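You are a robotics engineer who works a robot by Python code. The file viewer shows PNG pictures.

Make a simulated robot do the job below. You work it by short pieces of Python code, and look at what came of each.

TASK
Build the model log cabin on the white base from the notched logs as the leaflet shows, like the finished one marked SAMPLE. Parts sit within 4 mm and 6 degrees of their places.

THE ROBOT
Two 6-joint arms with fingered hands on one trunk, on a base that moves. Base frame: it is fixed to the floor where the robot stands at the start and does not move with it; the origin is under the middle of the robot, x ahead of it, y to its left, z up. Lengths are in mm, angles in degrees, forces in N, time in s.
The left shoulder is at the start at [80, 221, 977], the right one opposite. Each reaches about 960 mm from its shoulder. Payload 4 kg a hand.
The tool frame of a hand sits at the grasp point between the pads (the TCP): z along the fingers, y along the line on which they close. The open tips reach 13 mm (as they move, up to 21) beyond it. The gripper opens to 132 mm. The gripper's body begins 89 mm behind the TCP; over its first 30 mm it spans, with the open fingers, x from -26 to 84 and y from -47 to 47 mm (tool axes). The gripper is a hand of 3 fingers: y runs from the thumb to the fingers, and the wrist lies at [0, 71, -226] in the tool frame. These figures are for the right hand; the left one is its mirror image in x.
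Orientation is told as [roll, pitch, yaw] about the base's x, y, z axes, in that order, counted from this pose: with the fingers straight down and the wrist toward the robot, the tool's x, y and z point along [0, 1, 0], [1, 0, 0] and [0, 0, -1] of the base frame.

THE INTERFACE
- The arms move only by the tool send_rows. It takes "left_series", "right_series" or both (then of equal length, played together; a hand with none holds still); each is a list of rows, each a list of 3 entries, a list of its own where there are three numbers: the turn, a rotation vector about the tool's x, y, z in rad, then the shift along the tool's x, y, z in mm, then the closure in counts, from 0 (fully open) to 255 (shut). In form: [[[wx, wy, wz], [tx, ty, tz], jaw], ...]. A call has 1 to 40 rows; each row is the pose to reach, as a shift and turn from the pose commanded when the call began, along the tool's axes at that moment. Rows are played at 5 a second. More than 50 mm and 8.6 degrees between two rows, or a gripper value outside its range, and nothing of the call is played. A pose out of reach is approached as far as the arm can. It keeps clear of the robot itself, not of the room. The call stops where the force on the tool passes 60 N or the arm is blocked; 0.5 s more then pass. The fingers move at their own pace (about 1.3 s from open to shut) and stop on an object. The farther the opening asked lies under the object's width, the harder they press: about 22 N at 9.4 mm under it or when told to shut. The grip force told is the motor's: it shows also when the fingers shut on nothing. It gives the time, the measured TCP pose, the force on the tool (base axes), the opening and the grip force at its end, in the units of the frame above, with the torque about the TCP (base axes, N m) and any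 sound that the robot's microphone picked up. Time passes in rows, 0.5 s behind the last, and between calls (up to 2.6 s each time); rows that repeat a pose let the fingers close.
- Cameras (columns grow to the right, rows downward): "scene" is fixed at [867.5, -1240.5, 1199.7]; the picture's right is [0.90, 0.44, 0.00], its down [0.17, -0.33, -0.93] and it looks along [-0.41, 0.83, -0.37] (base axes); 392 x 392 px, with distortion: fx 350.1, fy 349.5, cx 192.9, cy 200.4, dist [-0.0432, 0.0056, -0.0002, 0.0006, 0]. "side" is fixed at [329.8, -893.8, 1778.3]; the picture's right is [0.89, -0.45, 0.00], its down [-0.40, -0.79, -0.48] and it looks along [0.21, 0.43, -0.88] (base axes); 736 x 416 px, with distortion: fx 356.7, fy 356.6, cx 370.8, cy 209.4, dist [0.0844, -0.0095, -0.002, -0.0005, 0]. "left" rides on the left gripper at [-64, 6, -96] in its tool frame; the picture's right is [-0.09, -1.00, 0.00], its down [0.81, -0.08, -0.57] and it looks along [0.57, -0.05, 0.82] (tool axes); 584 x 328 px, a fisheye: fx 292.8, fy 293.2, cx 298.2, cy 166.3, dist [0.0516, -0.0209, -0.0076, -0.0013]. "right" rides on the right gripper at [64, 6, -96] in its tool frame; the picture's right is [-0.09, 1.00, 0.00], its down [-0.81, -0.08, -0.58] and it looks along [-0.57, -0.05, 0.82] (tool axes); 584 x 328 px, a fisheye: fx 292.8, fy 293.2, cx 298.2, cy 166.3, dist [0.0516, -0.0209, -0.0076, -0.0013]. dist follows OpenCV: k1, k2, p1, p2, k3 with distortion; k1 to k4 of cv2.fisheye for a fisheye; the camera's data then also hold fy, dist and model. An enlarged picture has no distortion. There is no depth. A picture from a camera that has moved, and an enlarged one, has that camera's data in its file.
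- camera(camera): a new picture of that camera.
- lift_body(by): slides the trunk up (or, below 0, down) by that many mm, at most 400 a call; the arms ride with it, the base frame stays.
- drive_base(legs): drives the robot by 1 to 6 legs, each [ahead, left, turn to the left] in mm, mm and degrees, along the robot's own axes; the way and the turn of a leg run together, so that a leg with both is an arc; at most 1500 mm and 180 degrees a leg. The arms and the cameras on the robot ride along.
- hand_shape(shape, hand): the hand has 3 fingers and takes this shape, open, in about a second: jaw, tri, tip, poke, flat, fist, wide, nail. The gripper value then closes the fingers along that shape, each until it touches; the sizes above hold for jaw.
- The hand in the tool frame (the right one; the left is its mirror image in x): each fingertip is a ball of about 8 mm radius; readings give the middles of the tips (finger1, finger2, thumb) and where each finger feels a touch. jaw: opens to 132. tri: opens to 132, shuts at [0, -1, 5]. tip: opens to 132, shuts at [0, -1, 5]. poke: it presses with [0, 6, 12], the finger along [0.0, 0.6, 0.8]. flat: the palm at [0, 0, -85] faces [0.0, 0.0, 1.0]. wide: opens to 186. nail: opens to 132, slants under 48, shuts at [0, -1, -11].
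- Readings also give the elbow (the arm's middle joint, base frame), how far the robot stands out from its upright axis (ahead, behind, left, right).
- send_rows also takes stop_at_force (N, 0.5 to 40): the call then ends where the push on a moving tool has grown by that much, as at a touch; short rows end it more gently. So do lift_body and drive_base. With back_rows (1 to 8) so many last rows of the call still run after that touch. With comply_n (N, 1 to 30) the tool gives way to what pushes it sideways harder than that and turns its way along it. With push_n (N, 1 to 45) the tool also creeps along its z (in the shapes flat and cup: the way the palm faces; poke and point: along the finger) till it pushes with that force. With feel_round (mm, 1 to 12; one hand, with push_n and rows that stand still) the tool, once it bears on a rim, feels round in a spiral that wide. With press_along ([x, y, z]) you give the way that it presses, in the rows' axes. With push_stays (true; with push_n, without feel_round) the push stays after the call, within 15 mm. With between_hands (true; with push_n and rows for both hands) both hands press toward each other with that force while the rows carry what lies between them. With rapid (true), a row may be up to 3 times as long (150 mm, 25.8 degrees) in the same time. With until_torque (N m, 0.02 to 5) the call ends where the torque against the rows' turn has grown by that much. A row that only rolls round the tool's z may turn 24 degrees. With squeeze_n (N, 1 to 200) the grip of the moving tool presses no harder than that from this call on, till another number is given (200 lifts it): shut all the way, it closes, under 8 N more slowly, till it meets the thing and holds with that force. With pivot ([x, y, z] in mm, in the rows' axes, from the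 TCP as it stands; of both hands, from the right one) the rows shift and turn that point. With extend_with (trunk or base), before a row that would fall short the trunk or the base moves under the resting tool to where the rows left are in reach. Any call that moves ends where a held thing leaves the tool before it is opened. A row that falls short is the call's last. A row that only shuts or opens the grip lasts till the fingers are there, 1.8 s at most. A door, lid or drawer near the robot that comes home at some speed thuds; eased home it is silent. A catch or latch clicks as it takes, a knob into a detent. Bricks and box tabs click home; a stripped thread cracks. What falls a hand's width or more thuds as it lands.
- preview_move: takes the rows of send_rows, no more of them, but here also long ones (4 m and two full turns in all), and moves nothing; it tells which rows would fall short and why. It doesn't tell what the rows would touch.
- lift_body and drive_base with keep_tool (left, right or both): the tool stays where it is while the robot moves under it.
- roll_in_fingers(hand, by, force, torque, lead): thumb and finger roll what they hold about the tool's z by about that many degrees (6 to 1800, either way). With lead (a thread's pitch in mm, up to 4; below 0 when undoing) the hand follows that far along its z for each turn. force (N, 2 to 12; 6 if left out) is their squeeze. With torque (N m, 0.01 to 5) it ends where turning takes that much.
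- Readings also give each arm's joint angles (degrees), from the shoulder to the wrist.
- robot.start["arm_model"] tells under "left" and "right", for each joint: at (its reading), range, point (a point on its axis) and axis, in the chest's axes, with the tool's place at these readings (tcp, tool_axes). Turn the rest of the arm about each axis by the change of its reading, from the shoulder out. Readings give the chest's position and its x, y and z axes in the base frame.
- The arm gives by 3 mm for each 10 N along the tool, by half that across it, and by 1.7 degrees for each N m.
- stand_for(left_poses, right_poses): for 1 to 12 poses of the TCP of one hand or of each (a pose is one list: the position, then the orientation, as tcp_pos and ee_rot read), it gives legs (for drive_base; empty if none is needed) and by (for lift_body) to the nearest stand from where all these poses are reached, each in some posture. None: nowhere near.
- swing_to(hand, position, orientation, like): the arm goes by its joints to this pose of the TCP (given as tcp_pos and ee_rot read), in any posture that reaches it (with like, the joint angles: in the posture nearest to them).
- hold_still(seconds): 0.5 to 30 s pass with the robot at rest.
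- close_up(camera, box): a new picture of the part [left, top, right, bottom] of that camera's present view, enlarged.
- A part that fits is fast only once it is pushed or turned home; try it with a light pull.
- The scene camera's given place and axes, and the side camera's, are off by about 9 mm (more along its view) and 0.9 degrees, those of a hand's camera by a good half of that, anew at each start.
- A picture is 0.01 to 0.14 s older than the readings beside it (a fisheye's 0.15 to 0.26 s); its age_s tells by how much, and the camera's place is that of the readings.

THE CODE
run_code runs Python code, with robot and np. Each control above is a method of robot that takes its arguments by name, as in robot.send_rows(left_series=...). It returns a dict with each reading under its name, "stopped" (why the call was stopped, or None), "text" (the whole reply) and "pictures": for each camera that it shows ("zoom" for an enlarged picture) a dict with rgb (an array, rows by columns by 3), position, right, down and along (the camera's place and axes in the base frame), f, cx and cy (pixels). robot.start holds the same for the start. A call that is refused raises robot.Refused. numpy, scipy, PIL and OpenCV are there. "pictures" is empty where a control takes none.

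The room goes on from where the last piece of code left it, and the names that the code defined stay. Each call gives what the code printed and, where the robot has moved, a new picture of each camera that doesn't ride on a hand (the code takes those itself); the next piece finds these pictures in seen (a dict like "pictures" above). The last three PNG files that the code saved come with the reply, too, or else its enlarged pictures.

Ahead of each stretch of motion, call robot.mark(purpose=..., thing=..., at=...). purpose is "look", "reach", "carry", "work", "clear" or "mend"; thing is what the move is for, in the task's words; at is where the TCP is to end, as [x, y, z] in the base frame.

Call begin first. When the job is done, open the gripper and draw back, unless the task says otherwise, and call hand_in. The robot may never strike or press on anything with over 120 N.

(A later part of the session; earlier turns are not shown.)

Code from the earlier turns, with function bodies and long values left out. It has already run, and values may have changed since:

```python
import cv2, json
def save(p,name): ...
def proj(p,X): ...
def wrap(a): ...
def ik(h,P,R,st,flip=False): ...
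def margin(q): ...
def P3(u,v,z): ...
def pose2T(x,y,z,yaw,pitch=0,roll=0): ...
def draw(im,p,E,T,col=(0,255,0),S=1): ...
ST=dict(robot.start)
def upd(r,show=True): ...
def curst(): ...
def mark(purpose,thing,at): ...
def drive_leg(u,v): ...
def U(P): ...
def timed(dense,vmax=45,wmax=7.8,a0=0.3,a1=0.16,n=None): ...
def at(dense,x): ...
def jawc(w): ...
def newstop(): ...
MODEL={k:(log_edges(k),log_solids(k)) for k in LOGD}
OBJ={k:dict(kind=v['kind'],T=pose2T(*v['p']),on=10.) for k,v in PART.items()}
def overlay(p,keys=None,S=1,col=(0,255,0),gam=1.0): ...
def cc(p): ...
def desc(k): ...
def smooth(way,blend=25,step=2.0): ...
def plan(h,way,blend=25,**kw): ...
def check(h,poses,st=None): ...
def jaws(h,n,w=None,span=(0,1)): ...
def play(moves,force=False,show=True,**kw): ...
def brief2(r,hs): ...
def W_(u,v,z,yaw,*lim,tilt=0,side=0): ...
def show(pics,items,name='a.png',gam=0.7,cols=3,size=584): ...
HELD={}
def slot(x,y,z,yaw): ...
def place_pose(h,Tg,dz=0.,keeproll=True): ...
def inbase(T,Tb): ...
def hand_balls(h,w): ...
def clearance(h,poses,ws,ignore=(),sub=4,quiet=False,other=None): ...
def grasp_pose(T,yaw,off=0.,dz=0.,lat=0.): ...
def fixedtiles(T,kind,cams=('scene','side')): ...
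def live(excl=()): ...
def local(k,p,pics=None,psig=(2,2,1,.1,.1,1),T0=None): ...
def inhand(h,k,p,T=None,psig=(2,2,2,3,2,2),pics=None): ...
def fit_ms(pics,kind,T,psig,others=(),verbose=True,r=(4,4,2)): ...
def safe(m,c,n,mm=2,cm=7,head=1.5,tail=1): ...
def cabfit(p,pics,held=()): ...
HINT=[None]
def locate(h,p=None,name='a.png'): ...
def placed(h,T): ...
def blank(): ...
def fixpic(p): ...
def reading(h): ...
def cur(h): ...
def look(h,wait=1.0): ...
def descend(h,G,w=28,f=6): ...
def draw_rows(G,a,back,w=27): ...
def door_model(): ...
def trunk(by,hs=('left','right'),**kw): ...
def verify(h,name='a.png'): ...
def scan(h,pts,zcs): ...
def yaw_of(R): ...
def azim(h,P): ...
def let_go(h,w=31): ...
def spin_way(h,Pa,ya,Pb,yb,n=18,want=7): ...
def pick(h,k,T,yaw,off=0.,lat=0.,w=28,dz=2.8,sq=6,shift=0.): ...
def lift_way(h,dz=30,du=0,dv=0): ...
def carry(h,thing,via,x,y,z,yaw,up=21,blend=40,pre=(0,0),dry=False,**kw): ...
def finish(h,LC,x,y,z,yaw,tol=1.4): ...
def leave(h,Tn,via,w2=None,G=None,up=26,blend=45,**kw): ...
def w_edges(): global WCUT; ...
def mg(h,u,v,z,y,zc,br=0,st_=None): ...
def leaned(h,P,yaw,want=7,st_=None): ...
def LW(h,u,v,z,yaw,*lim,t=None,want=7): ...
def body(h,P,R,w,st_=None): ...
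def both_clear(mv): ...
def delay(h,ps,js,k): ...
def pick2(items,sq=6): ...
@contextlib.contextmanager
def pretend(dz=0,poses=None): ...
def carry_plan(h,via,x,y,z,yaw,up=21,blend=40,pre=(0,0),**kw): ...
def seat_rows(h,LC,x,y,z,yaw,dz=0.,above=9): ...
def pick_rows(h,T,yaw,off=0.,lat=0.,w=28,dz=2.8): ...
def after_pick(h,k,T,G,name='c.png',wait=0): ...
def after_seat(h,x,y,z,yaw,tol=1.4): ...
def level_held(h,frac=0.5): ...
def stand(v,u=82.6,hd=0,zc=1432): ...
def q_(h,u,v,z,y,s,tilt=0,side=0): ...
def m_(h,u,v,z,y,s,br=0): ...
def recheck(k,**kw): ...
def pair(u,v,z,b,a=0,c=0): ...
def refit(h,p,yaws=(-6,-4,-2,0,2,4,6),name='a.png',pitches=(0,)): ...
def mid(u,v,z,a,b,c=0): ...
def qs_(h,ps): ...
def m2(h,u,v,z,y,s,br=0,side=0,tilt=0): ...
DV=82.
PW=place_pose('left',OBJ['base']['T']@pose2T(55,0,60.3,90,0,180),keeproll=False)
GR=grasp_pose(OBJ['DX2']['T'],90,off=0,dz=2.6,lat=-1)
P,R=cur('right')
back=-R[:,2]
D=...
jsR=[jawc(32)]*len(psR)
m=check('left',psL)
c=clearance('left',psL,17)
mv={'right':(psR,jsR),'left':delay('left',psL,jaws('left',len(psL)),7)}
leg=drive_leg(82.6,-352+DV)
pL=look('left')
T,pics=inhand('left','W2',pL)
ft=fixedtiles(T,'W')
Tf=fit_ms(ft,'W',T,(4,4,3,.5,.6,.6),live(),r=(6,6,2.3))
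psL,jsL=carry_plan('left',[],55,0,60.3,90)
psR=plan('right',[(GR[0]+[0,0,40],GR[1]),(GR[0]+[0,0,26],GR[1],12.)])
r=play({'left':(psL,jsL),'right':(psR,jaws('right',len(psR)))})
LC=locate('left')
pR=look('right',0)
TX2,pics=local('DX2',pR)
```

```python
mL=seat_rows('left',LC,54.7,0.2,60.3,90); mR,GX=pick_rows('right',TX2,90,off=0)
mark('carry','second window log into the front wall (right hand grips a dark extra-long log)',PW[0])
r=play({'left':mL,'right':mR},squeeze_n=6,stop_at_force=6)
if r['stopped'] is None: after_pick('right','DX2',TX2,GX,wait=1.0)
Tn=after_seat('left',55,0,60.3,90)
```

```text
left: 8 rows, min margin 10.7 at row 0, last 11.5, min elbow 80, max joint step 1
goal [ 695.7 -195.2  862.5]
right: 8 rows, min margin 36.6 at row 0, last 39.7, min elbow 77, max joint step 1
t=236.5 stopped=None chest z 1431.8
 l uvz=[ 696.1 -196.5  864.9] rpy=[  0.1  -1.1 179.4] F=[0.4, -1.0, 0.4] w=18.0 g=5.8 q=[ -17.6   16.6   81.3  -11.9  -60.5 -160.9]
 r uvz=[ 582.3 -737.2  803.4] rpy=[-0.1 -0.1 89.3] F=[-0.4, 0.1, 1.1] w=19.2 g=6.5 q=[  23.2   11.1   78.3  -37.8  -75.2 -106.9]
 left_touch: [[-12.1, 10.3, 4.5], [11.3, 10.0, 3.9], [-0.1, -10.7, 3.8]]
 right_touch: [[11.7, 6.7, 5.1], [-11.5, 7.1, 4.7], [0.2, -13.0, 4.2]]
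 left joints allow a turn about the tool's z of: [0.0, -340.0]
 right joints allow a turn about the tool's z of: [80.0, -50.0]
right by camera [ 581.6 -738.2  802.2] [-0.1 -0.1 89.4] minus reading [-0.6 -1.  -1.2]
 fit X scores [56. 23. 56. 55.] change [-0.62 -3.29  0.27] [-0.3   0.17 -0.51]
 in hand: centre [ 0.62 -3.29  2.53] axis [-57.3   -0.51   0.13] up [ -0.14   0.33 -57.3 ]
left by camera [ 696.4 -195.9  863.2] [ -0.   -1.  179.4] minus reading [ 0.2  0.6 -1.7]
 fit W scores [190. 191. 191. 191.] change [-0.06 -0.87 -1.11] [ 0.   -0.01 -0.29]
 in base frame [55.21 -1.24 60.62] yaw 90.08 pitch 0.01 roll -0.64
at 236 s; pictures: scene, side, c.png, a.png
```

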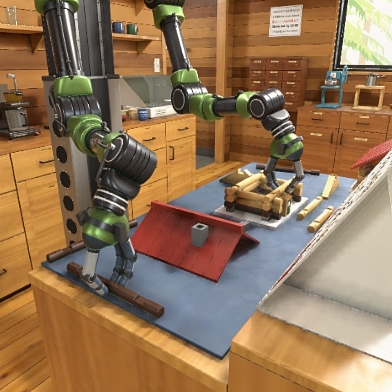

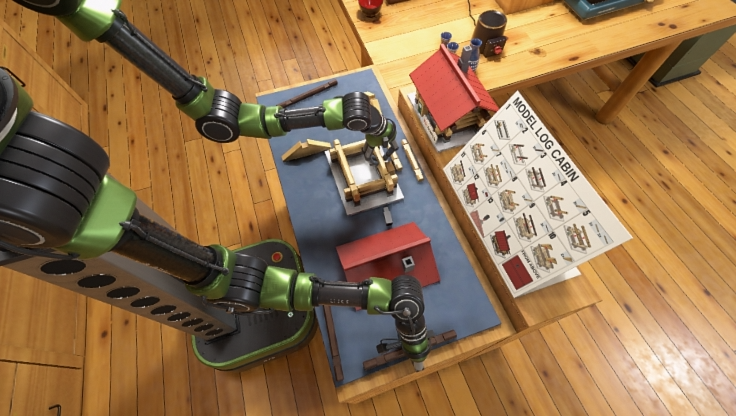

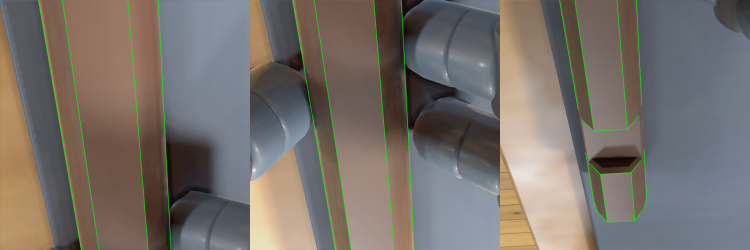

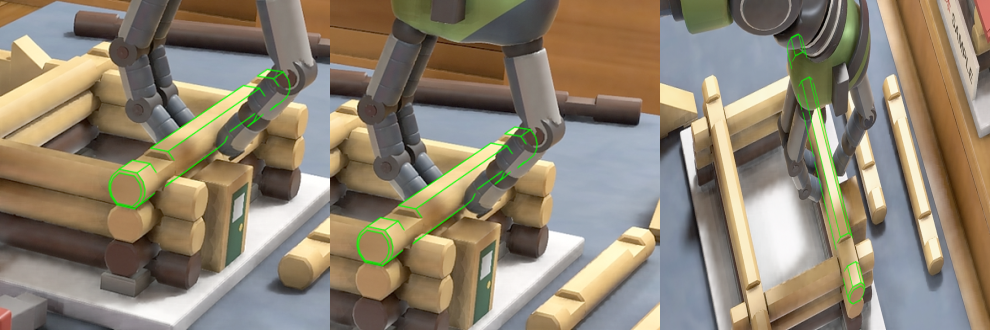

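```python
Tn=OBJ['base']['T']@pose2T(55.2,-1.1,60.3,90.1,0,180); placed('left',Tn)
def at_pose(h,G,w,dz=0):
    with pretend(dz,{h:G}): 
        s=ik(h,*G[:2],curst()); print(U(G[0]),'m',s and round(margin(s[0]),1),end=''); clearance(h,[G],w)
for off in(12,18,24):
  for lat,w in((0,27),(-2,30),(-4,34)):
    print(off,lat,w,end=' '); at_pose('left',grasp_pose(OBJ['LS3']['T'],-181,off=off,dz=2.8,lat=-1+lat),w)
OBJ['LS3']['live']=False
for lat,w in((12,52),(15,58),(18,64)):
    print(lat,w,end=' '); at_pose('left',grasp_pose(OBJ['LS4']['T'],-181,off=0,dz=3.8,lat=-1+lat),w)
OBJ['LS3']['live']=True
```

```text
12 0 27 [ 763.1 -139.9  803.1] m 4.6 clear: hand-base -4.1@0.0, hand-LS1_ -2.8@0.0, hand-LS2_ -2.0@0.0, hand-DS1_ -0.8@0.0, hand-LS3 2.9@0.0
12 -2 30 [ 765.1 -139.9  803.1] m 4.6 clear: hand-base -3.5@0.0, hand-LS1_ -2.8@0.0, hand-LS2_ -2.0@0.0, hand-DS1_ -0.7@0.0, hand-LS4 2.2@0.0
12 -4 34 [ 767.1 -139.9  803.1] m 4.6 clear: hand-base -3.4@0.0, hand-LS1_ -2.8@0.0, hand-LS2_ -2.0@0.0, hand-DS1_ -0.5@0.0, hand-LS4 -0.3@0.0
18 0 27 [ 763.  -145.9  803.1] m 5.5 clear: hand-base -4.2@0.0, hand-LS3 2.9@0.0, hand-LS1_ 3.1@0.0, hand-LS2_ 4.0@0.0, hand-W2_ 4.3@0.0
18 -2 30 [ 765.  -145.9  803.1] m 5.6 clear: hand-base -3.6@0.0, hand-LS4 2.2@0.0, hand-LS3 2.4@0.0, hand-LS1_ 3.2@0.0, hand-LS2_ 4.0@0.0
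18 -4 34 [ 767.  -145.9  803.1] m 5.6 clear: hand-base -3.4@0.0, hand-LS4 -0.3@0.0, hand-LS3 2.4@0.0, hand-LS1_ 3.2@0.0, hand-LS2_ 4.0@0.0
24 0 27 [ 762.9 -151.8  803.1] m 6.5 clear: hand-base -4.3@0.0, hand-LS3 2.9@0.0, hand-W2_ 4.2@0.0, hand-LS4 4.5@0.0, hand-W1_ 4.5@0.0
24 -2 30 [ 764.9 -151.9  803.1] m 6.5 clear: hand-base -3.7@0.0, hand-LS4 2.1@0.0, hand-LS3 2.4@0.0, hand-W2_ 5.4@0.0, hand-W1_ 6.0@0.0
24 -4 34 [ 766.9 -151.9  803.1] m 6.5 clear: hand-base -3.5@0.0, hand-LS4 -0.4@0.0, hand-LS3 2.4@0.0, hand-W2_ 6.4@0.0, hand-W1_ 7.2@0.0
12 52 [ 802.3 -190.6  804.1] m 13.5 clear: hand-room -1.4@0.0, hand-LS4 4.8@0.0, hand-door 14.0@0.0, hand-base 21.0@0.0
15 58 [ 799.3 -190.5  804.1] m 13.0 clear: hand-room 0.6@0.0, hand-LS4 4.9@0.0, hand-door 10.5@0.0, hand-base 16.2@0.0
18 64 [ 796.3 -190.4  804.1] m 12.7 clear: hand-room 2.6@0.0, hand-LS4 5.0@0.0, hand-door 6.5@0.0, hand-base 10.9@0.0, hand-W2_ 29.2@0.0
at 236 s; pictures: none, as the robot has not moved
```

```python
print([(n.round(2).tolist(),round(c,1)) for n,c in MODEL['base'][1][0]])
GL=grasp_pose(OBJ['LS3']['T'],-181,off=18,dz=2.6,lat=-1-3)
psL,jsL=leave('left',None,[W_(715,-185,900,-180),W_(764,-152,895,-181)],G=GL,w2=25,cm=2.5,blend=25)
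print(qs_('left',psL)[:,5])
```

```text
[([1.0, 0.0, 0.0], 95), ([0.0, 1.0, 0.0], 130), ([0.0, 0.0, 1.0], -0.3), ([-1.0, -0.0, -0.0], 95), ([-0.0, -1.0, -0.0], 130), ([-0.0, -0.0, -1.0], 9)]
left: 14 rows, min margin 3.6 at row 7, last 4.5, min elbow 58, max joint step 8
 clear: hand-door 2.9@0.0, hand-LS1_ 4.1@12.0, hand-W2_ 4.3@0.8, hand-LS2_ 5.4@14.0, hand-W1_ 8.7@0.0
[-161 -161 -161 -161 -162 -163 -166 -168 -168 -168 -168 -168 -168 -168]
at 236 s; pictures: none, as the robot has not moved
```

```python
mark('reach','short light log beside the base',GL[0])
r=play({'left':(psL,jsL)}); assert r['stopped'] is None
pL=look('left'); T3,pics=local('LS3',pL); print(desc(T3))
HINT[0]=OBJ['base']['T']; Tc,allp=cabfit(pL,pics,[('S',T3)]); inbase(T3,Tc)
T4_,pics4=local('LS4',pL); print(desc(T4_))
im=overlay(pL,[],S=2,gam=0.8)
for kind,T in(('S',T3),('S',T4_),('base',Tc)): draw(im,cc(pL),MODEL[kind][0],T,(0,255,0),S=2)
save(im,'a.png')
```

```text
t=240.5 stopped=None chest z 1431.8
 l uvz=[ 766.  -145.7  828.9] rpy=[  0.2  -0.2 179.1] F=[-0.4, -0.5, 0.3] w=25.4 g=0.2 q=[ -10.4   26.2   60.8   -7.7  -47.7 -167.8]
 right_touch: [[11.7, 7.3, 4.6], [-12.0, 7.2, 4.2], [-0.1, -12.8, 3.9]]
 left joints allow a turn about the tool's z of: [0.0, -80.0]
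left by camera [ 766.2 -146.6  828.3] [  0.   -0.2 178.9] minus reading [ 0.2 -0.9 -0.6]
 fit S scores [58. 57. 34. 52.] change [ 0.53  1.55 -1.94] [-0.01  0.    0.03]
[ 764.9 -128.4  798.3  -91. ]
 cabin fit [194. 393. 188.] [ 1.7 -1.  -2.2]
 in base frame [122.4   62.07  -1.45] yaw -90.82 pitch 0.07 roll 0.14
 fit S scores [108. 108.  69.  59.] change [ 0.95  1.46 -2.41] [0.05 0.06 0.02]
[ 815.8 -192.   797.9  -91.8]
at 240 s; pictures: scene, side, a.png
```

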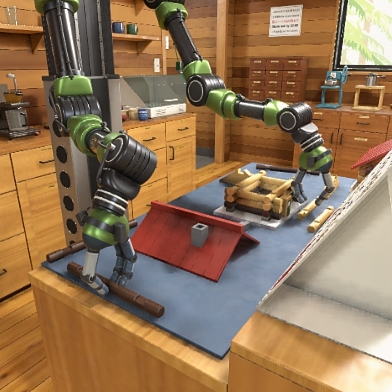

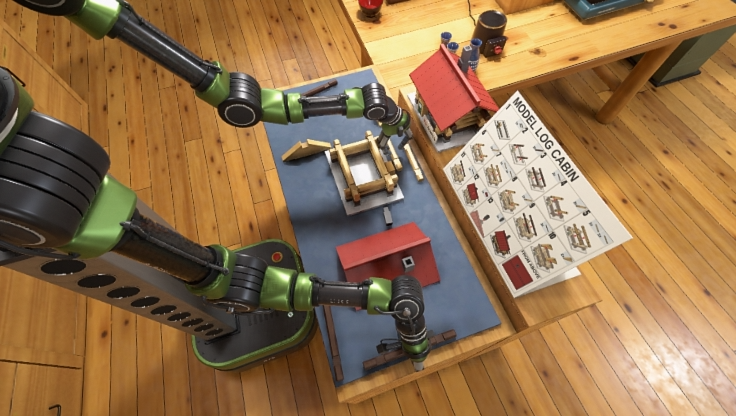

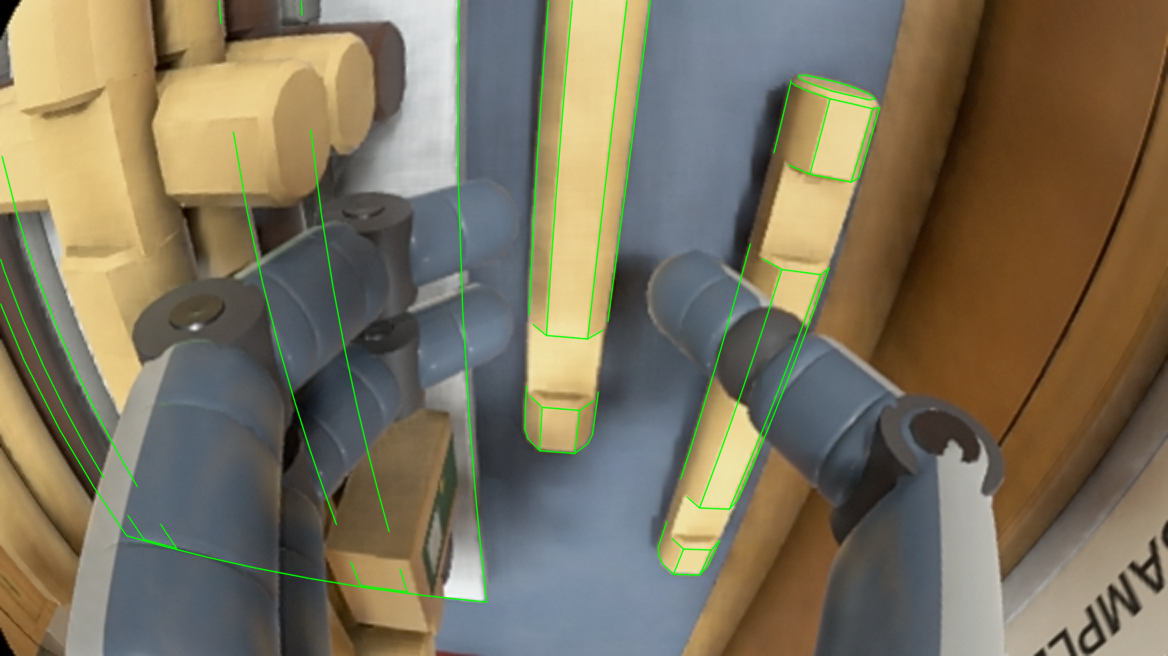

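```python
def dist_to(kind,T,X,rad):
    Xl=(X-T[:3,3])@T[:3,:3]; dm=1e9
    for S in MODEL[kind][1]:
        N=np.array([n for n,_ in S]); c=np.array([c for _,c in S]); dd=Xl@N.T-c; d=dd.max(1)
        if len(S)==6: d=np.where(d>0,np.sqrt((np.maximum(dd,0)**2).sum(1)),d)
        dm=min(dm,(d-rad).min())
    return dm
print(ST['left_fingertips'])
G0=grasp_pose(T3,-181,off=18,dz=2.8,lat=-1); out=-G0[1][:,1]
for w in(25,):
  B=hand_balls('left',w)
  for dz in(14,11,9,7,5,3,1.5,0):
    row=[]
    for e in(1.5,3,4.5,6,7.5):
        X=B[:,:3]@G0[1].T+G0[0]+out*e+[0,0,dz]; f=B[:,1]>0
        row.append(f"{dist_to('base',Tc,X,B[:,3]):5.1f}{dist_to('S',T3,X[f],B[f,3]):5.1f}{dist_to('S',T4_,X,B[:,3]):5.1f} |")
    print(w,f'{dz:4.1f}',*row)
```

```text
[[-12.1, 19.0, 5.0], [10.8, 21.6, 5.3], [0.4, -22.2, 4.0]]
25 14.0   6.5  3.4 13.0 |   7.5  2.3 11.9 |   8.6  1.1 10.8 |   9.7  0.0  9.7 |  10.9 -1.1  8.5 |
25 11.0   4.3  2.2 11.1 |   5.5  0.8 10.0 |   6.8 -0.7  8.8 |   8.1 -2.0  7.7 |   9.1 -3.1  6.6 |
25  9.0   3.2  1.6  9.8 |   4.5  0.1  8.7 |   5.6 -1.3  7.5 |   6.7 -2.7  6.4 |   7.8 -4.1  5.3 |
25  7.0   2.2  0.9  8.5 |   3.1 -0.5  7.4 |   4.2 -1.9  6.2 |   5.3 -3.3  5.1 |   6.6 -4.8  4.0 |
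25  5.0   0.6  0.4  7.2 |   1.7 -1.1  6.1 |   2.9 -2.5  4.9 |   4.2 -4.0  3.8 |   5.5 -5.4  2.7 |
25  3.0  -0.7  0.4  5.9 |   0.6 -1.1  4.8 |   2.0 -2.6  3.6 |   3.0 -4.1  2.5 |   4.1 -5.6  1.3 |
25  1.5  -1.4  0.4  4.9 |   0.0 -1.1  3.8 |   0.9 -2.6  2.7 |   1.9 -4.1  1.5 |   3.1 -5.6  0.4 |
25  0.0  -2.0  0.4  4.0 |  -1.2 -1.1  2.8 |  -0.2 -2.6  1.7 |   1.0 -4.1  0.5 |   2.2 -5.6 -0.6 |
at 240 s; pictures: none, as the robot has not moved
```

```python
way=[(G0[0]+out*e+[0,0,dz],G0[1],v) for e,dz,v in((1.3,12,7.),(2.3,7.5,4.),(4,4,3.),(5,1.8,3.),(5.2,0.5,3.))]
ps=plan('left',way,blend=2,a0=0.8,a1=0.45); check('left',ps); G=(G0[0]+out*5.0+[0,0,0.3],G0[1])
mark('reach','short light log beside the base',G[0])
r=play({'left':(ps+[G,G],jaws('left',len(ps)+1)+[255.])},squeeze_n=6,stop_at_force=6)
if r['stopped'] is None:
    T3b=T3.copy(); T3b[:3,3]+=out*5; after_pick('left','LS3',T3b,G,wait=1.0)
```

```text
left: 8 rows, min margin 4.7 at row 0, last 5.8, min elbow 50, max joint step 2
t=243.3 stopped=None chest z 1431.8
 l uvz=[ 769.1 -145.   803. ] rpy=[  0.2  -0.2 179.1] F=[0.8, 0.1, -0.7] w=17.3 g=6.5 q=[ -10.3   28.1   53.3   -8.4  -42.1 -166.7]
 left_touch: [[-11.6, 10.1, 5.3], [11.5, 9.0, 4.9], [-0.2, -10.8, 3.8]]
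 right_touch: [[11.9, 7.3, 5.1], [-12.1, 6.4, 4.4], [0.5, -13.2, 4.5]]
 left joints allow a turn about the tool's z of: [0.0, -60.0]
left by camera [ 769.4 -145.5  802.9] [  0.2  -0.1 179. ] minus reading [ 0.3 -0.5 -0.1]
 fit S scores [50. 50. 51. 50.] change [ 0.47  0.83 -0.22] [0.29 0.06 1.02]
 in hand: centre [-17.53  -0.83   3.33] axis [57.29 -1.02  0.06] up [  0.06   0.28 -57.3 ]
at 243 s; pictures: scene, side, c.png
```

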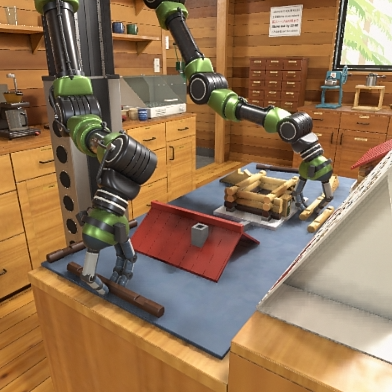

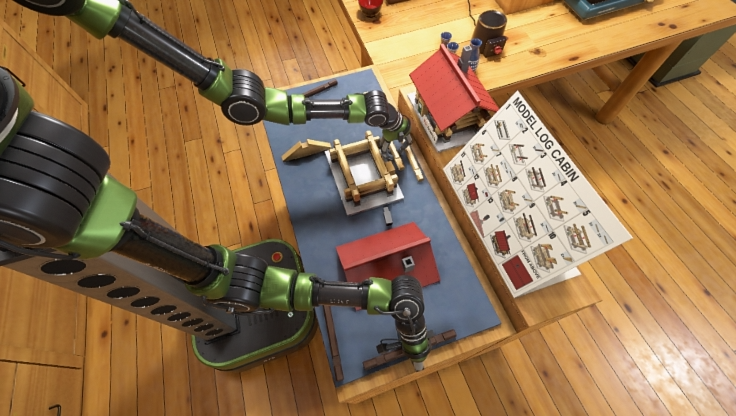

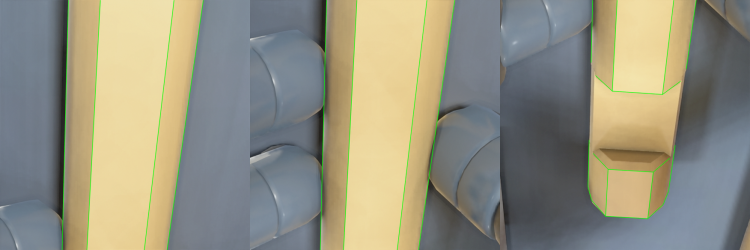

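```python
psL,jsL=carry_plan('left',[lift_way('left',35,2,0),LW('left',765,-138,895,-172),LW('left',705,-115,906,-120,want=5)],0,80,70.3,0,up=20,head=3.5,cm=4.5)
PS=place_pose('left',slot(0,80,70.3,0))
mark('carry','short light log to the left wall',PS[0])
r=play({'left':(psL,jsL)}); assert r['stopped'] is None
LC=locate('left')
```

```text
left: 20 rows, min margin 4.7 at row 2, last 8.3, min elbow 51, max joint step 8
 clear: hand-LS4 0.9@0.0, hand-LS1_ 2.7@0.0, hand-base 2.8@0.0, hand-LS2_ 3.6@0.0, hand-DS1_ 5.1@0.0
t=247.5 stopped=None chest z 1431.8
 l uvz=[ 658.  -110.5  897.2] rpy=[  0.2   0.  -91.3] F=[0.5, -0.2, 0.0] w=16.4 g=6.1 q=[ -15.3   20.2   81.2  -41.  -107.2  -86.7]
 left_touch: [[-11.4, 10.5, 5.1], [10.8, 8.6, 5.1], [-0.2, -9.6, 4.3]]
 right_touch: [[11.9, 7.1, 5.9], [-11.5, 7.1, 4.9], [-0.1, -12.9, 4.2]]
 left joints allow a turn about the tool's z of: [90.0, -10.0]
left by camera [ 658.1 -110.3  895.6] [  0.1   0.1 -91.2] minus reading [ 0.1  0.2 -1.6]
 fit S scores [46. 46. 46. 46.] change [ 0.01 -0.38  0.76] [ 1.07 -0.53 -0.16]
 in hand: centre [-17.52  -0.45   2.57] axis [57.29 -0.86 -0.47] up [ -0.45   1.36 -57.28]
 fit S scores [227. 228. 132. 119.] change [-0.44 -0.18  1.22] [ 0.46 -0.11  0.04]
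 fixed cameras: in base frame [-0.76 79.35 91.97] yaw -0.13 pitch 0.73 roll 1.88
 cabin fit [640. 598. 656.] [ 0.6 -0.1 -2.5]
 hand camera: in base frame [-1.15 79.13 93.71] yaw -0.07 pitch 0.68 roll 1.76
at 247 s; pictures: scene, side, a.png
```

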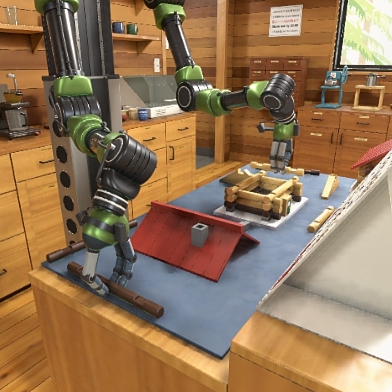

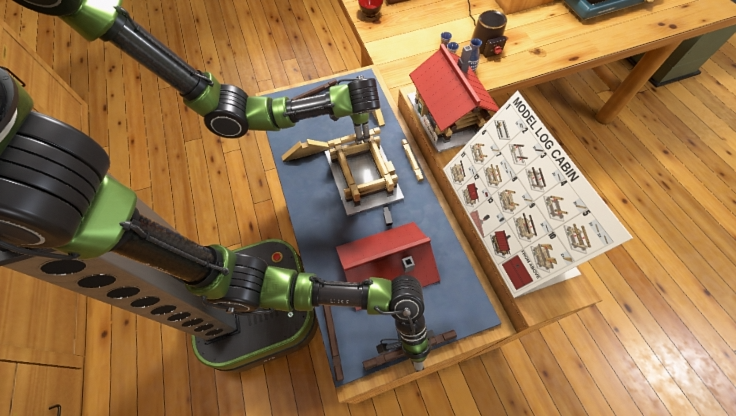

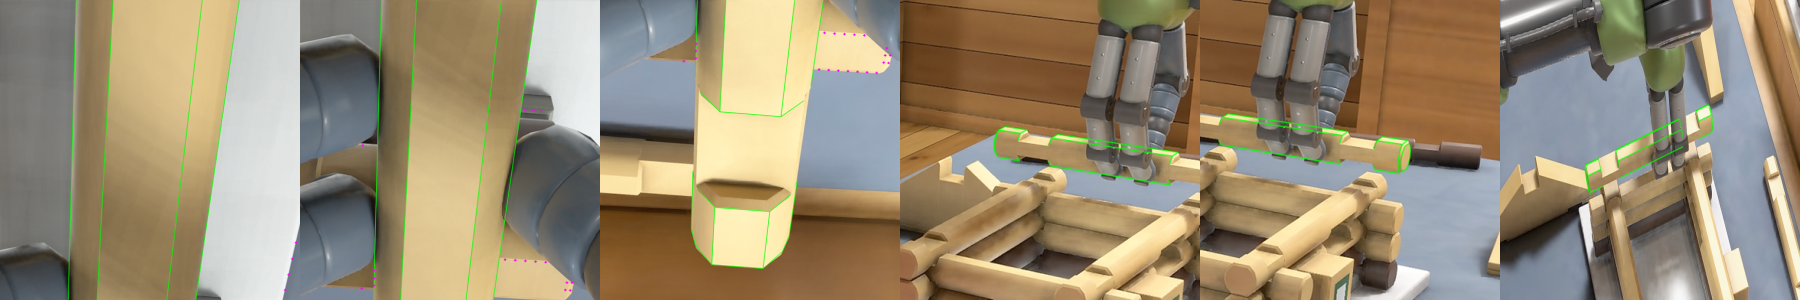

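```python
mL=seat_rows('left',LC,-0.2,79.5,70.3,0)
mark('carry','short light log into the left wall',PS[0])
r=play({'left':mL},stop_at_force=4)
Tn=after_seat('left',0,80,70.3,0)
```

```text
left: 8 rows, min margin 8.5 at row 0, last 10.9, min elbow 75, max joint step 1
goal [ 658.9 -110.1  873.2]
t=249.4 stopped=None chest z 1431.8
 l uvz=[ 658.9 -110.4  874.9] rpy=[ -0.8  -0.4 -91.2] F=[-0.4, 0.1, 2.3] w=16.4 g=6.0 q=[ -14.9   20.7   76.8  -39.7 -104.7  -84.8]
 left_touch: [[-11.8, 9.8, 5.7], [11.6, 9.0, 4.6], [0.5, -10.0, 4.1]]
 right_touch: [[12.5, 6.5, 4.7], [-11.6, 6.7, 5.0], [0.4, -13.1, 4.1]]
 left joints allow a turn about the tool's z of: [90.0, -20.0]
left by camera [ 658.6 -110.6  874.1] [ -0.8  -0.5 -91.2] minus reading [-0.3 -0.3 -0.8]
 fit S scores [217. 217. 118. 112.] change [-0.35  1.01  0.3 ] [ 0.12 -0.24  0.02]
 in base frame [-0.17 80.19 69.91] yaw -0.11 pitch -0.05 roll 1.01
at 249 s; pictures: scene, side, a.png
```

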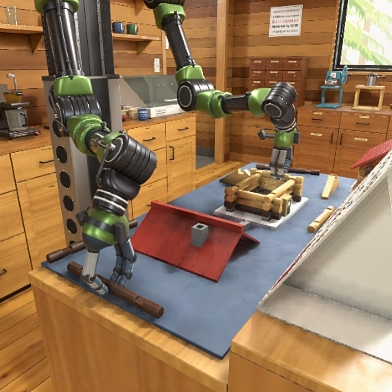

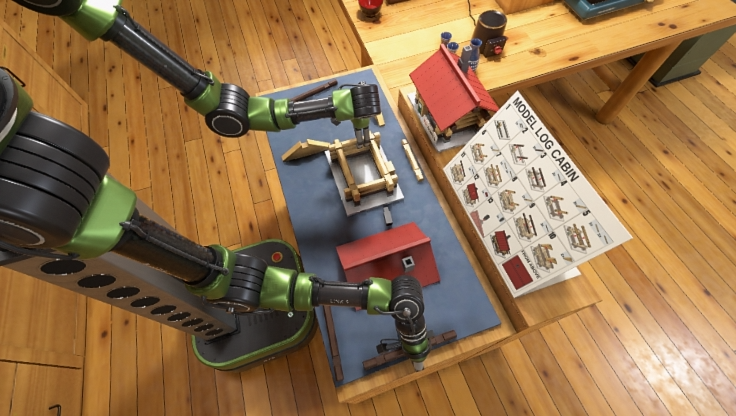

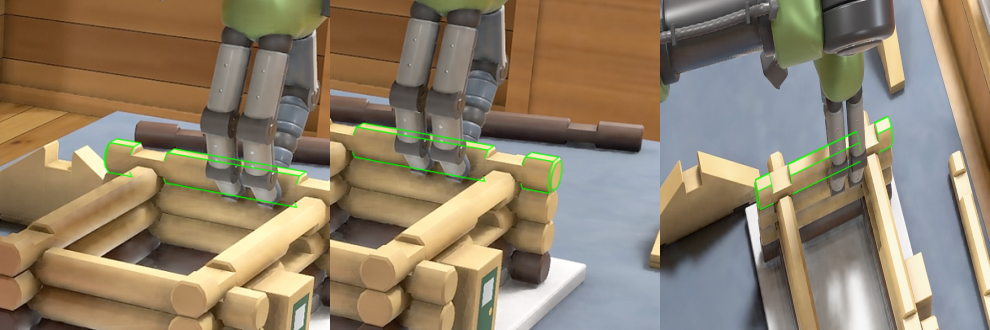

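```python
GL=grasp_pose(OBJ['LS4']['T'],-181,off=-4,dz=4.6,lat=-1+18.5); print(U(GL[0]))
psL,jsL=leave('left',Tn,[LW('left',700,-130,908,-115,want=5),LW('left',785,-178,897,-172)],G=GL,w2=64,cm=3,up=24)
mark('reach','last short light log',GL[0])
r=play({'left':(psL,jsL)}); assert r['stopped'] is None
pL=look('left'); T4_,pics=local('LS4',pL); print(desc(T4_)); print(ST['left_fingertips'])
im=overlay(pL,[],S=2,gam=0.8); draw(im,cc(pL),MODEL['S'][0],T4_,(0,255,0),S=2)
for z,col in((790,(255,0,0)),(859,(255,0,255))):
    for uv in proj(cc(pL),np.array([P3(865,v,z) for v in range(-330,-100,8)])): cv2.circle(im,(int(uv[0]*2+.5),int(uv[1]*2+.5)),2,col,-1)
save(im,'a.png')
```

```text
[ 796.  -186.4  804.9]
left: 22 rows, min margin 8.3 at row 4, last 9.6, min elbow 43, max joint step 8
 clear: hand-LS3_ 4.4@3.5, hand-room 6.9@22.0, hand-W2_ 9.1@0.0, hand-door 9.7@21.0, hand-LS1_ 10.4@0.0
t=255.1 stopped=None chest z 1432.1
 l uvz=[ 796.3 -184.1  827. ] rpy=[  0.1   0.1 178.3] F=[0.2, 0.8, 0.2] w=63.9 g=0.0 q=[ -13.6   34.5   46.7  -10.9  -42.1 -162.9]
 right_touch: [[12.2, 7.0, 5.2], [-10.7, 6.6, 5.2], [-0.2, -12.7, 4.1]]
 left joints allow a turn about the tool's z of: [0.0, -50.0]
left by camera [ 796.6 -185.9  826.4] [  0.1   0.1 178.3] minus reading [ 0.3 -1.8 -0.6]
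 fit S scores [56. 56. 43. 60.] change [ 1.2   0.95 -1.56] [ 0.08 -0.    0.12]
[ 815.3 -192.2  798.7  -91.7]
[[-11.5, 39.6, 6.2], [12.2, 40.1, 5.3], [0.1, -41.4, 3.4]]
at 255 s; pictures: scene, side, a.png
```

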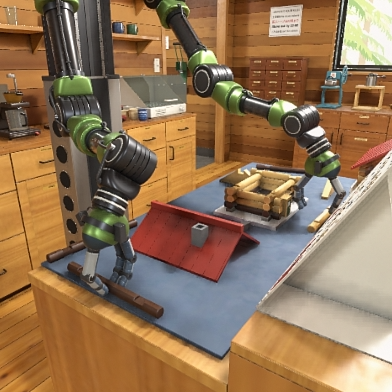

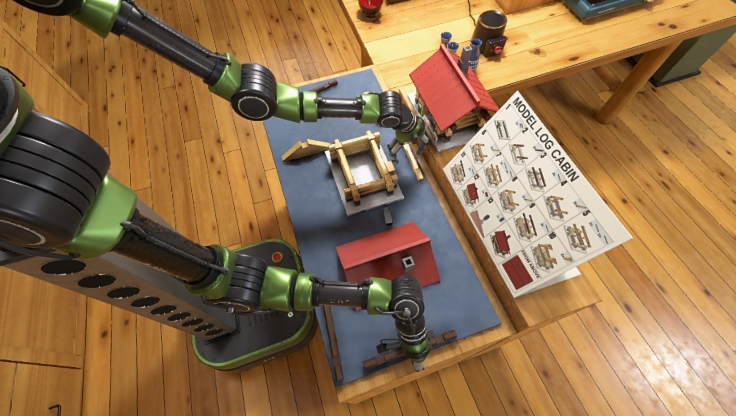

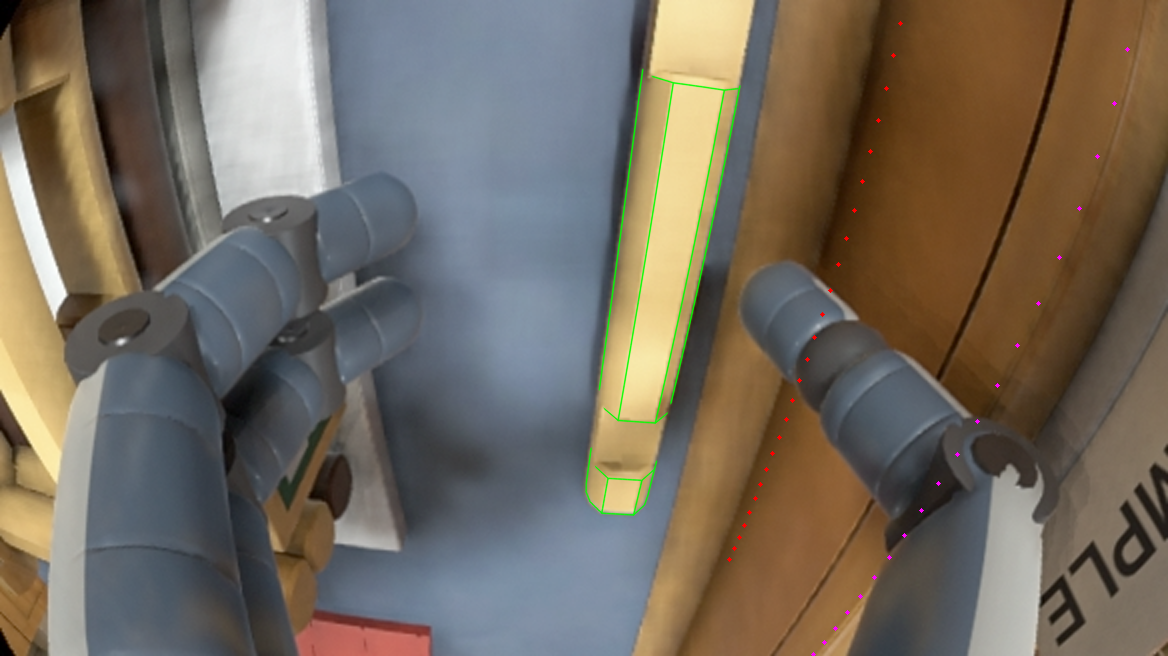

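```python
Ga=grasp_pose(T4_,-181,off=-4,dz=5.0,lat=-1+19.5); G=grasp_pose(T4_,-181,off=-4,dz=2.8,lat=-1+19.5)
ps=plan('left',[(Ga[0]+[0,0,8],Ga[1],6.),(Ga[0],Ga[1],3.)],blend=3,a0=0.8,a1=0.45); check('left',ps)
mark('reach','last short light log',G[0])
r=play({'left':(ps+[Ga,G,G,G],jaws('left',len(ps))+[jawc(27)]*3+[255.])},squeeze_n=6,stop_at_force=6)
if r['stopped'] is None:
    Tb_=T4_.copy(); Tb_[:3,3]+=G[1][:,1]*19.5; after_pick('left','LS4',Tb_,G,wait=1.0)
```

```text
left: 8 rows, min margin 10.1 at row 0, last 12.4, min elbow 33, max joint step 2
t=259.5 stopped=None chest z 1432.1
 l uvz=[ 794.9 -188.3  802.3] rpy=[  0.1   0.  178.3] F=[0.8, 0.0, -0.1] w=13.6 g=5.9 q=[ -13.9   36.7   38.5  -12.7  -36.3 -160.5]
 left_mean force: [-0.18, -0.19, 0.63]
 left_touch: [[-12.0, 10.0, 6.0], [10.4, 9.3, 5.5], [-0.1, -10.0, 4.0]]
 right_mean force: [-0.3, 0.03, 0.44]
 right_touch: [[11.8, 7.5, 6.0], [-11.1, 6.4, 4.8], [-0.6, -13.5, 3.8]]
 left joints allow a turn about the tool's z of: [0.0, -30.0]
left by camera [ 794.5 -187.   803. ] [  0.1   0.  178.2] minus reading [-0.4  1.3  0.7]
 fit S scores [15. 10. 11. 13.] change [-1.94  3.14  0.78] [-0.84  0.2   0.21]
 in hand: centre [ 2.06 -3.14  2.02] axis [57.3  -0.21  0.21] up [  0.21  -0.76 -57.29]
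at 260 s; pictures: scene, side, c.png
```

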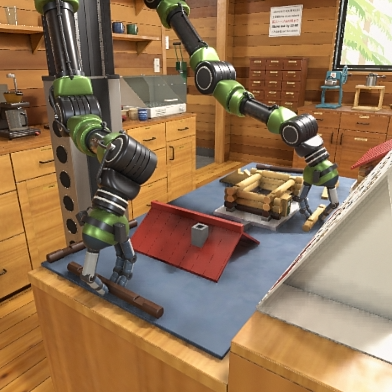

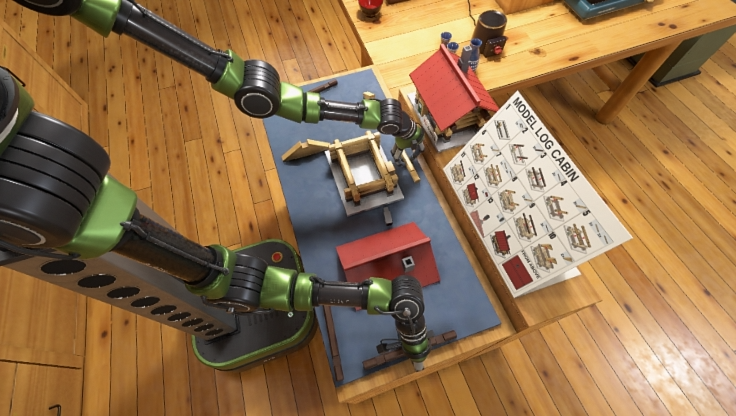

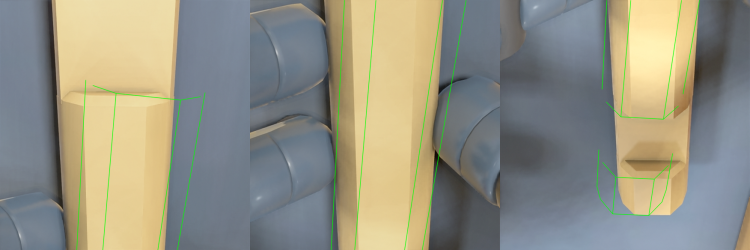

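```python
pL=look('left',0); H=HELD['left'][1].copy(); H[0,3]=4; H[2,3]=2.8; HELD['left']=('LS4',H)
T=refit('left',pL,yaws=(-10,-8,-6,-4,4,6,8,10)); print(ST['left_fingertips'],desc(T))
```

```text
left by camera [ 794.5 -187.   803. ] [  0.1   0.  178.2] minus reading [-0.4  1.3  0.7]
[15. 24. 53. 21.  8.  7.  7.  6.]
 fit S scores [56. 56. 46. 59.] change [ 1.47 -0.01 -0.37] [-0.07  0.45  0.01]
 in hand: centre [ 4.03 -2.09  3.22] axis [57.06 -5.25  0.22] up [  0.22  -0.04 -57.3 ]
[[-12.0, 16.5, 5.9], [11.8, 15.5, 5.7], [0.5, -17.1, 5.0]] [ 796.4 -191.1  799.8  -86.6]
at 260 s; pictures: a.png
```

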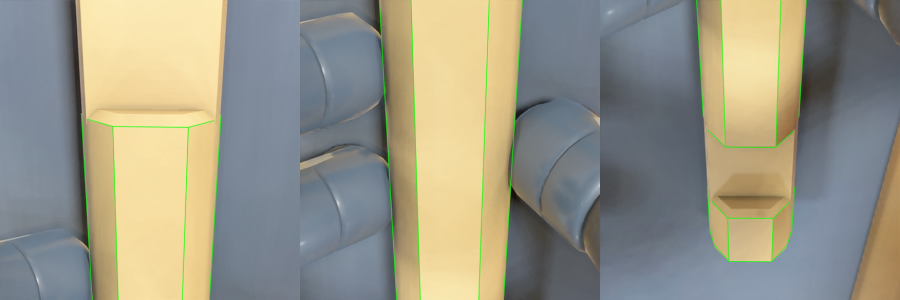

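```python
PS=place_pose('left',slot(0,-80,70.3,0)); print(U(PS[0]),yaw_of(PS[1]))
with pretend(65):
    carry_plan('left',[LW('left',785,-205,900,-165),LW('left',700,-255,906,-118,want=5)],0,-80,70.3,0,up=20,cm=6)
mark('carry','last short light log to the right wall',PS[0])
r=trunk(65)
psL,jsL=carry_plan('left',[LW('left',785,-205,900,-165),LW('left',700,-255,906,-118,want=5)],0,-80,70.3,0,up=20,cm=6)
r=play({'left':(psL,jsL)}); assert r['stopped'] is None
LC=locate('left')
```

```text
[ 636.1 -270.7  875.7] -95.48045588074538
left: 17 rows, min margin 11.3 at row 13, last 12.5, min elbow 35, max joint step 10
 clear: held-LL1_ 9.5@17.0, held-W2_ 9.5@17.0, held-LS3_ 18.1@4.2, hand-W2_ 18.7@7.8, held-LS6_ 19.5@17.0
t=261.0 stopped=None chest z 1496.2
 l uvz=[ 795.8 -187.4  868.2] rpy=[  0.1   0.  178.3] F=[0.6, 0.2, -0.6] w=14.8 g=5.7 q=[ -13.9   36.7   38.6  -12.7  -36.3 -160.5]
 r uvz=[ 581.8 -737.1  865.8] rpy=[ 0.4  0.3 89.4] F=[-0.6, 0.1, 1.1] w=17.7 g=6.3 q=[  23.    11.2   78.3  -38.2  -75.6 -106.9]
 left_touch: [[-12.4, 10.2, 6.3], [11.0, 8.6, 4.7], [-0.9, -10.6, 3.8]]
 right_touch: [[11.6, 7.5, 4.2], [-10.9, 5.6, 5.1], [-0.2, -13.4, 3.9]]
left: 17 rows, min margin 11.2 at row 13, last 12.3, min elbow 35, max joint step 10
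 clear: held-LL1_ 9.5@17.0, held-W2_ 9.5@17.0, held-LS3_ 18.3@4.2, hand-W2_ 18.7@7.8, held-LS6_ 19.5@17.0
t=264.7 stopped=None chest z 1496.2
 l uvz=[ 636.  -271.2  896.3] rpy=[  0.3   0.1 -95.7] F=[-1.0, 0.1, -0.7] w=14.8 g=5.5 q=[ -32.6   27.6   58.9  -36.5 -103.6  -66.6]
 left_touch: [[-11.8, 11.0, 5.9], [11.4, 9.5, 5.3], [0.2, -10.2, 4.5]]
 right_touch: [[11.8, 6.8, 4.6], [-11.4, 5.6, 4.8], [0.5, -13.6, 3.3]]
 left joints allow a turn about the tool's z of: [100.0, -30.0]
left by camera [ 635.2 -270.7  896.6] [  0.2   0.1 -95.6] minus reading [-0.7  0.5  0.3]
 fit S scores [59. 23. 52. 58.] change [-0.02 -1.33  0.27] [ 2.16 -0.08 -1.72]
 in hand: centre [ 4.13 -0.76  2.94] axis [57.19 -3.53  0.17] up [  0.3    2.12 -57.26]
 fit S scores [207. 207.  85. 122.] change [-0.85 -0.79 -0.68] [ 0.56 -0.14  0.03]
 fixed cameras: in base frame [ -1.71 -82.03  90.71] yaw -1.81 pitch 0.23 roll 2.83
 cabin fit [869. 871. 678.] [ 1.3  0.1 -1.3]
 hand camera: in base frame [ -2.86 -80.88  93.11] yaw -2.05 pitch 0.34 roll 1.99
at 265 s; pictures: scene, side, a.png
```

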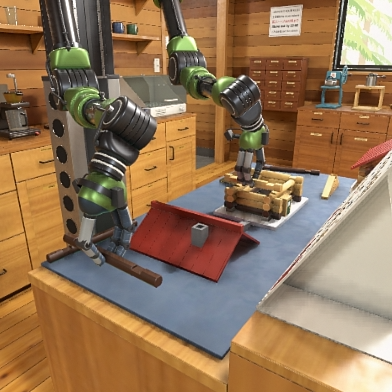

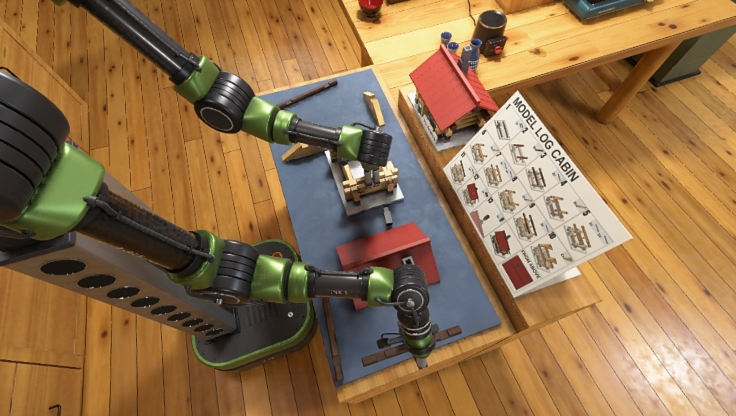

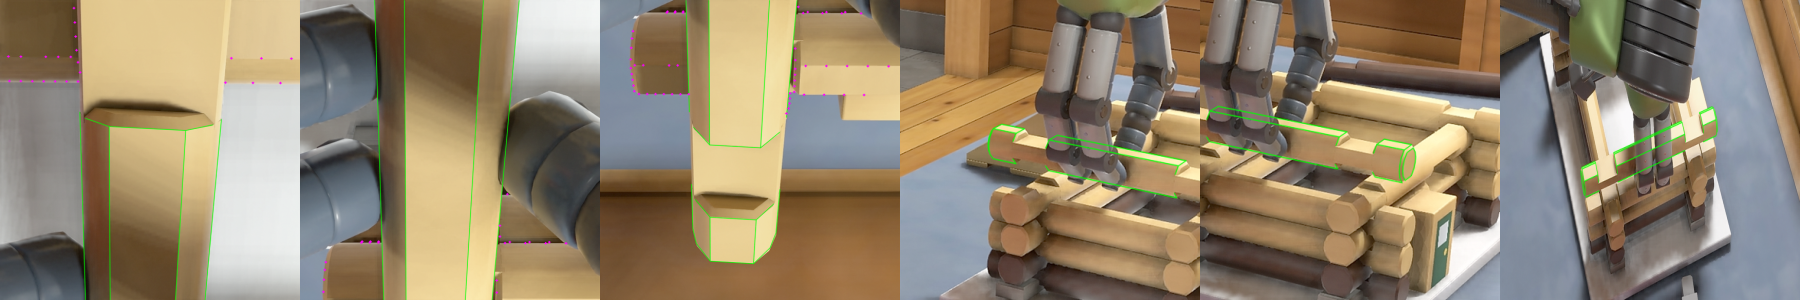

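```python
mL=seat_rows('left',LC,-0.4,-80.5,70.3,0)
mark('carry','last short light log into the right wall',PS[0])
r=play({'left':mL},stop_at_force=4)
Tn=after_seat('left',0,-80,70.3,0)
```

```text
left: 7 rows, min margin 12.3 at row 0, last 15.0, min elbow 50, max joint step 2
goal [ 637.1 -269.9  875.6]
t=266.6 stopped=None chest z 1496.2
 l uvz=[ 635.4 -269.   875.4] rpy=[  0.1   0.2 -93.6] F=[0.5, -0.2, 0.7] w=16.0 g=6.0 q=[ -32.2   29.5   52.1  -35.5 -100.9  -62.4]
 left_touch: [[-12.5, 10.5, 5.0], [11.1, 8.2, 5.0], [-0.5, -11.4, 4.6]]
 right_touch: [[11.4, 6.5, 5.2], [-11.2, 6.1, 4.6], [-0.1, -13.9, 3.6]]
 left joints allow a turn about the tool's z of: [100.0, -240.0]
left by camera [ 636.3 -270.3  874.1] [  0.1   0.3 -93.6] minus reading [ 0.8 -1.3 -1.3]
 fit S scores [177. 177.  93. 105.] change [-0.09  1.12  0.86] [-0.32 -0.05 -0.08]
 in base frame [  0.08 -79.71  69.82] yaw 0.06 pitch 0.03 roll 2.16
at 267 s; pictures: scene, side, a.png
```

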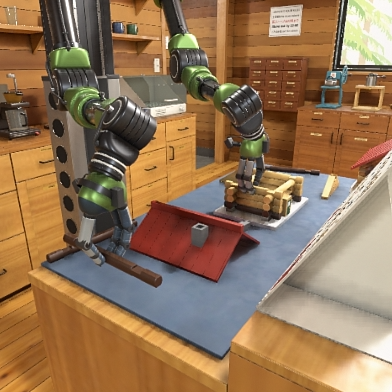

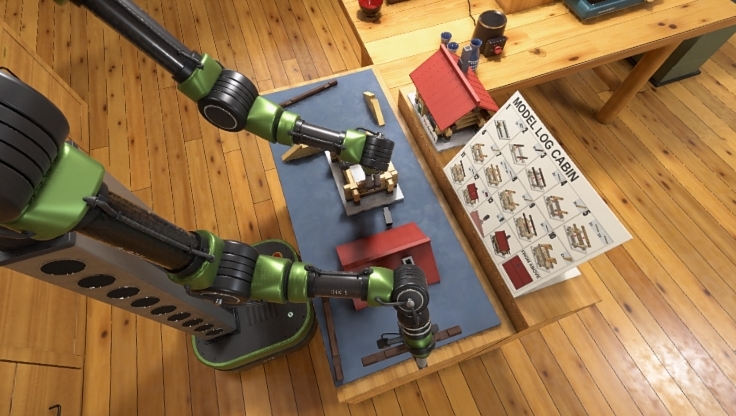

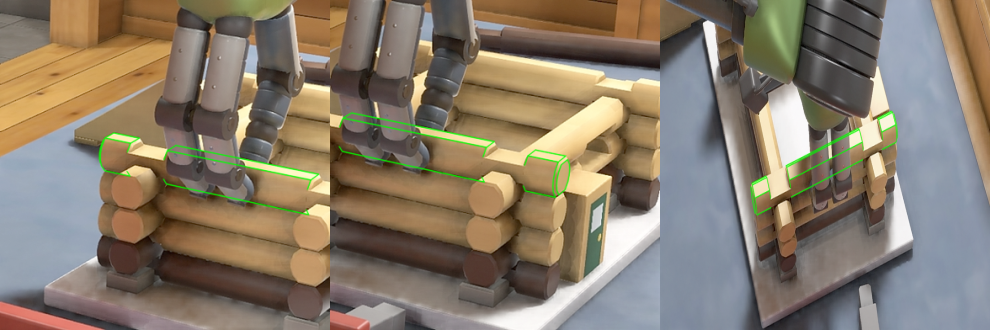

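```python
pR=look('right',0); T,pics=inhand('right','DX2',pR); blank()
GL=grasp_pose(OBJ['DX1']['T'],-77,off=0,dz=2.6,lat=-1); print(U(GL[0]),yaw_of(GL[1]))
psL,jsL=leave('left',Tn,[LW('left',630,-180,925,-92),LW('left',590,60,915,-82)],G=GL,w2=32)
PS=place_pose('right',slot(55,0,80.3,-90)); print(U(PS[0]),yaw_of(PS[1]))
psR,jsR=carry_plan('right',[LW('right',600,-690,915,97),LW('right',660,-480,930,140),LW('right',692,-280,928,175)],55,0,80.3,-90 if abs(wrap(yaw_of(PS[1])-180))<10 else 90)
mv={'right':delay('right',psR,jsR,3),'left':(psL,jsL)}; both_clear(mv)
```

```text
right by camera [ 580.5 -737.7  867.5] [ 0.4  0.2 89.4] minus reading [-0.8 -0.5  1.4]
 fit X scores [54. 54. 54. 54.] change [ 0.43  0.14 -0.18] [-0.59  0.48 -0.46]
 in hand: centre [ 0.19 -3.15  2.7 ] axis [-57.29  -0.97   0.61] up [ -0.63   0.91 -57.29]
[558.6 217.  802.8] -76.67486531708435
left: 22 rows, min margin 7.8 at row 7, last 39.1, min elbow 49, max joint step 8
 clear: hand-LS4_ 4.5@3.2, hand-LS6_ 10.0@0.0, hand-DX1 14.9@22.0, hand-LL1_ 20.6@0.0, hand-LS5_ 22.9@0.0
[ 698.8 -189.3  885.2] 0.7496021716206407
right: 20 rows, min margin 27.8 at row 13, last 32.7, min elbow 61, max joint step 5
 clear: held-LS4_ 10.5@20.0, held-LS3_ 10.5@20.0, held-W2_ 20.5@20.0, hand-W2_ 21.8@20.0, held-roof 28.2@6.2
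 between the arms [193 193 193 189 180 183 193 203 213 225 238 250 260 265 264 258 247 231 214 206 205 205 205]
at 267 s; pictures: a.png
```

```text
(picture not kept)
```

```python
PS=place_pose('right',slot(55,0,80.3,90)); print(U(PS[0]),yaw_of(PS[1]),U(psR[-1][0]))
mark('carry','dark extra-long log to the front wall (left hand lets go and reaches for the second one)',PS[0])
r=play(mv); assert r['stopped'] is None
LC=locate('right')
pL=look('left',0); TX1,pics=local('DX1',pL); print(desc(TX1)); show(pics,[('X',TX1)],'c.png',size=300)
```

```text
[ 692.4 -189.1  885.2] 180.74975099129793 [ 692.4 -189.1  906.2]
t=273.3 stopped=None chest z 1497.7
 r uvz=[ 696.  -191.2  908.4] rpy=[ -0.4   0.5 180.4] F=[-0.2, -0.1, -1.4] w=17.6 g=6.2 q=[ -32.8   26.8   62.   -24.9  -55.5 -139.1]
 l uvz=[559.6 217.3 827.4] rpy=[ -0.1  -0.2 -76.9] F=[0.1, -1.0, 0.1] w=29.9 g=0.1 q=[ 25.3  13.3  68.8 -40.2 -75.8 -94.4]
 right_touch: [[12.1, 7.4, 5.2], [-10.1, 5.6, 4.5], [-0.7, -13.5, 4.1]]
 left joints allow a turn about the tool's z of: [60.0, -280.0]
 right joints allow a turn about the tool's z of: [70.0, -20.0]
right by camera [ 696.6 -190.5  909. ] [ -0.4   0.4 180.4] minus reading [0.6 0.7 0.6]
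 fit X scores [56. 57. 57. 57.] change [-0.14 -0.09  0.14] [-0.17  0.02 -0.32]
 in hand: centre [ 0.33 -3.24  2.56] axis [-57.28  -1.3    0.63] up [ -0.65   1.08 -57.29]
 fit X scores [161. 161. 161. 160.] change [ 1.57  0.84 -1.32] [0.21 0.08 0.06]
 fixed cameras: in base frame [ 58.43  -0.   102.91] yaw 89.36 pitch -0.27 roll -1.31
 cabin fit [321. 251. 321.] [ 0.4 -1.4  0.5]
 hand camera: in base frame [ 58.72   0.35 103.82] yaw 89.34 pitch -0.43 roll -1.56
left by camera [560.1 216.5 827.3] [ -0.1  -0.2 -76.9] minus reading [ 0.6 -0.8 -0.1]
 fit X scores [58. 58. 59. 58.] change [-0.72 -1.28 -0.6 ] [-0.06  0.01  0.01]
[558.2 215.6 799.6  13.3]
at 273 s; pictures: scene, side, a.png, c.png
```

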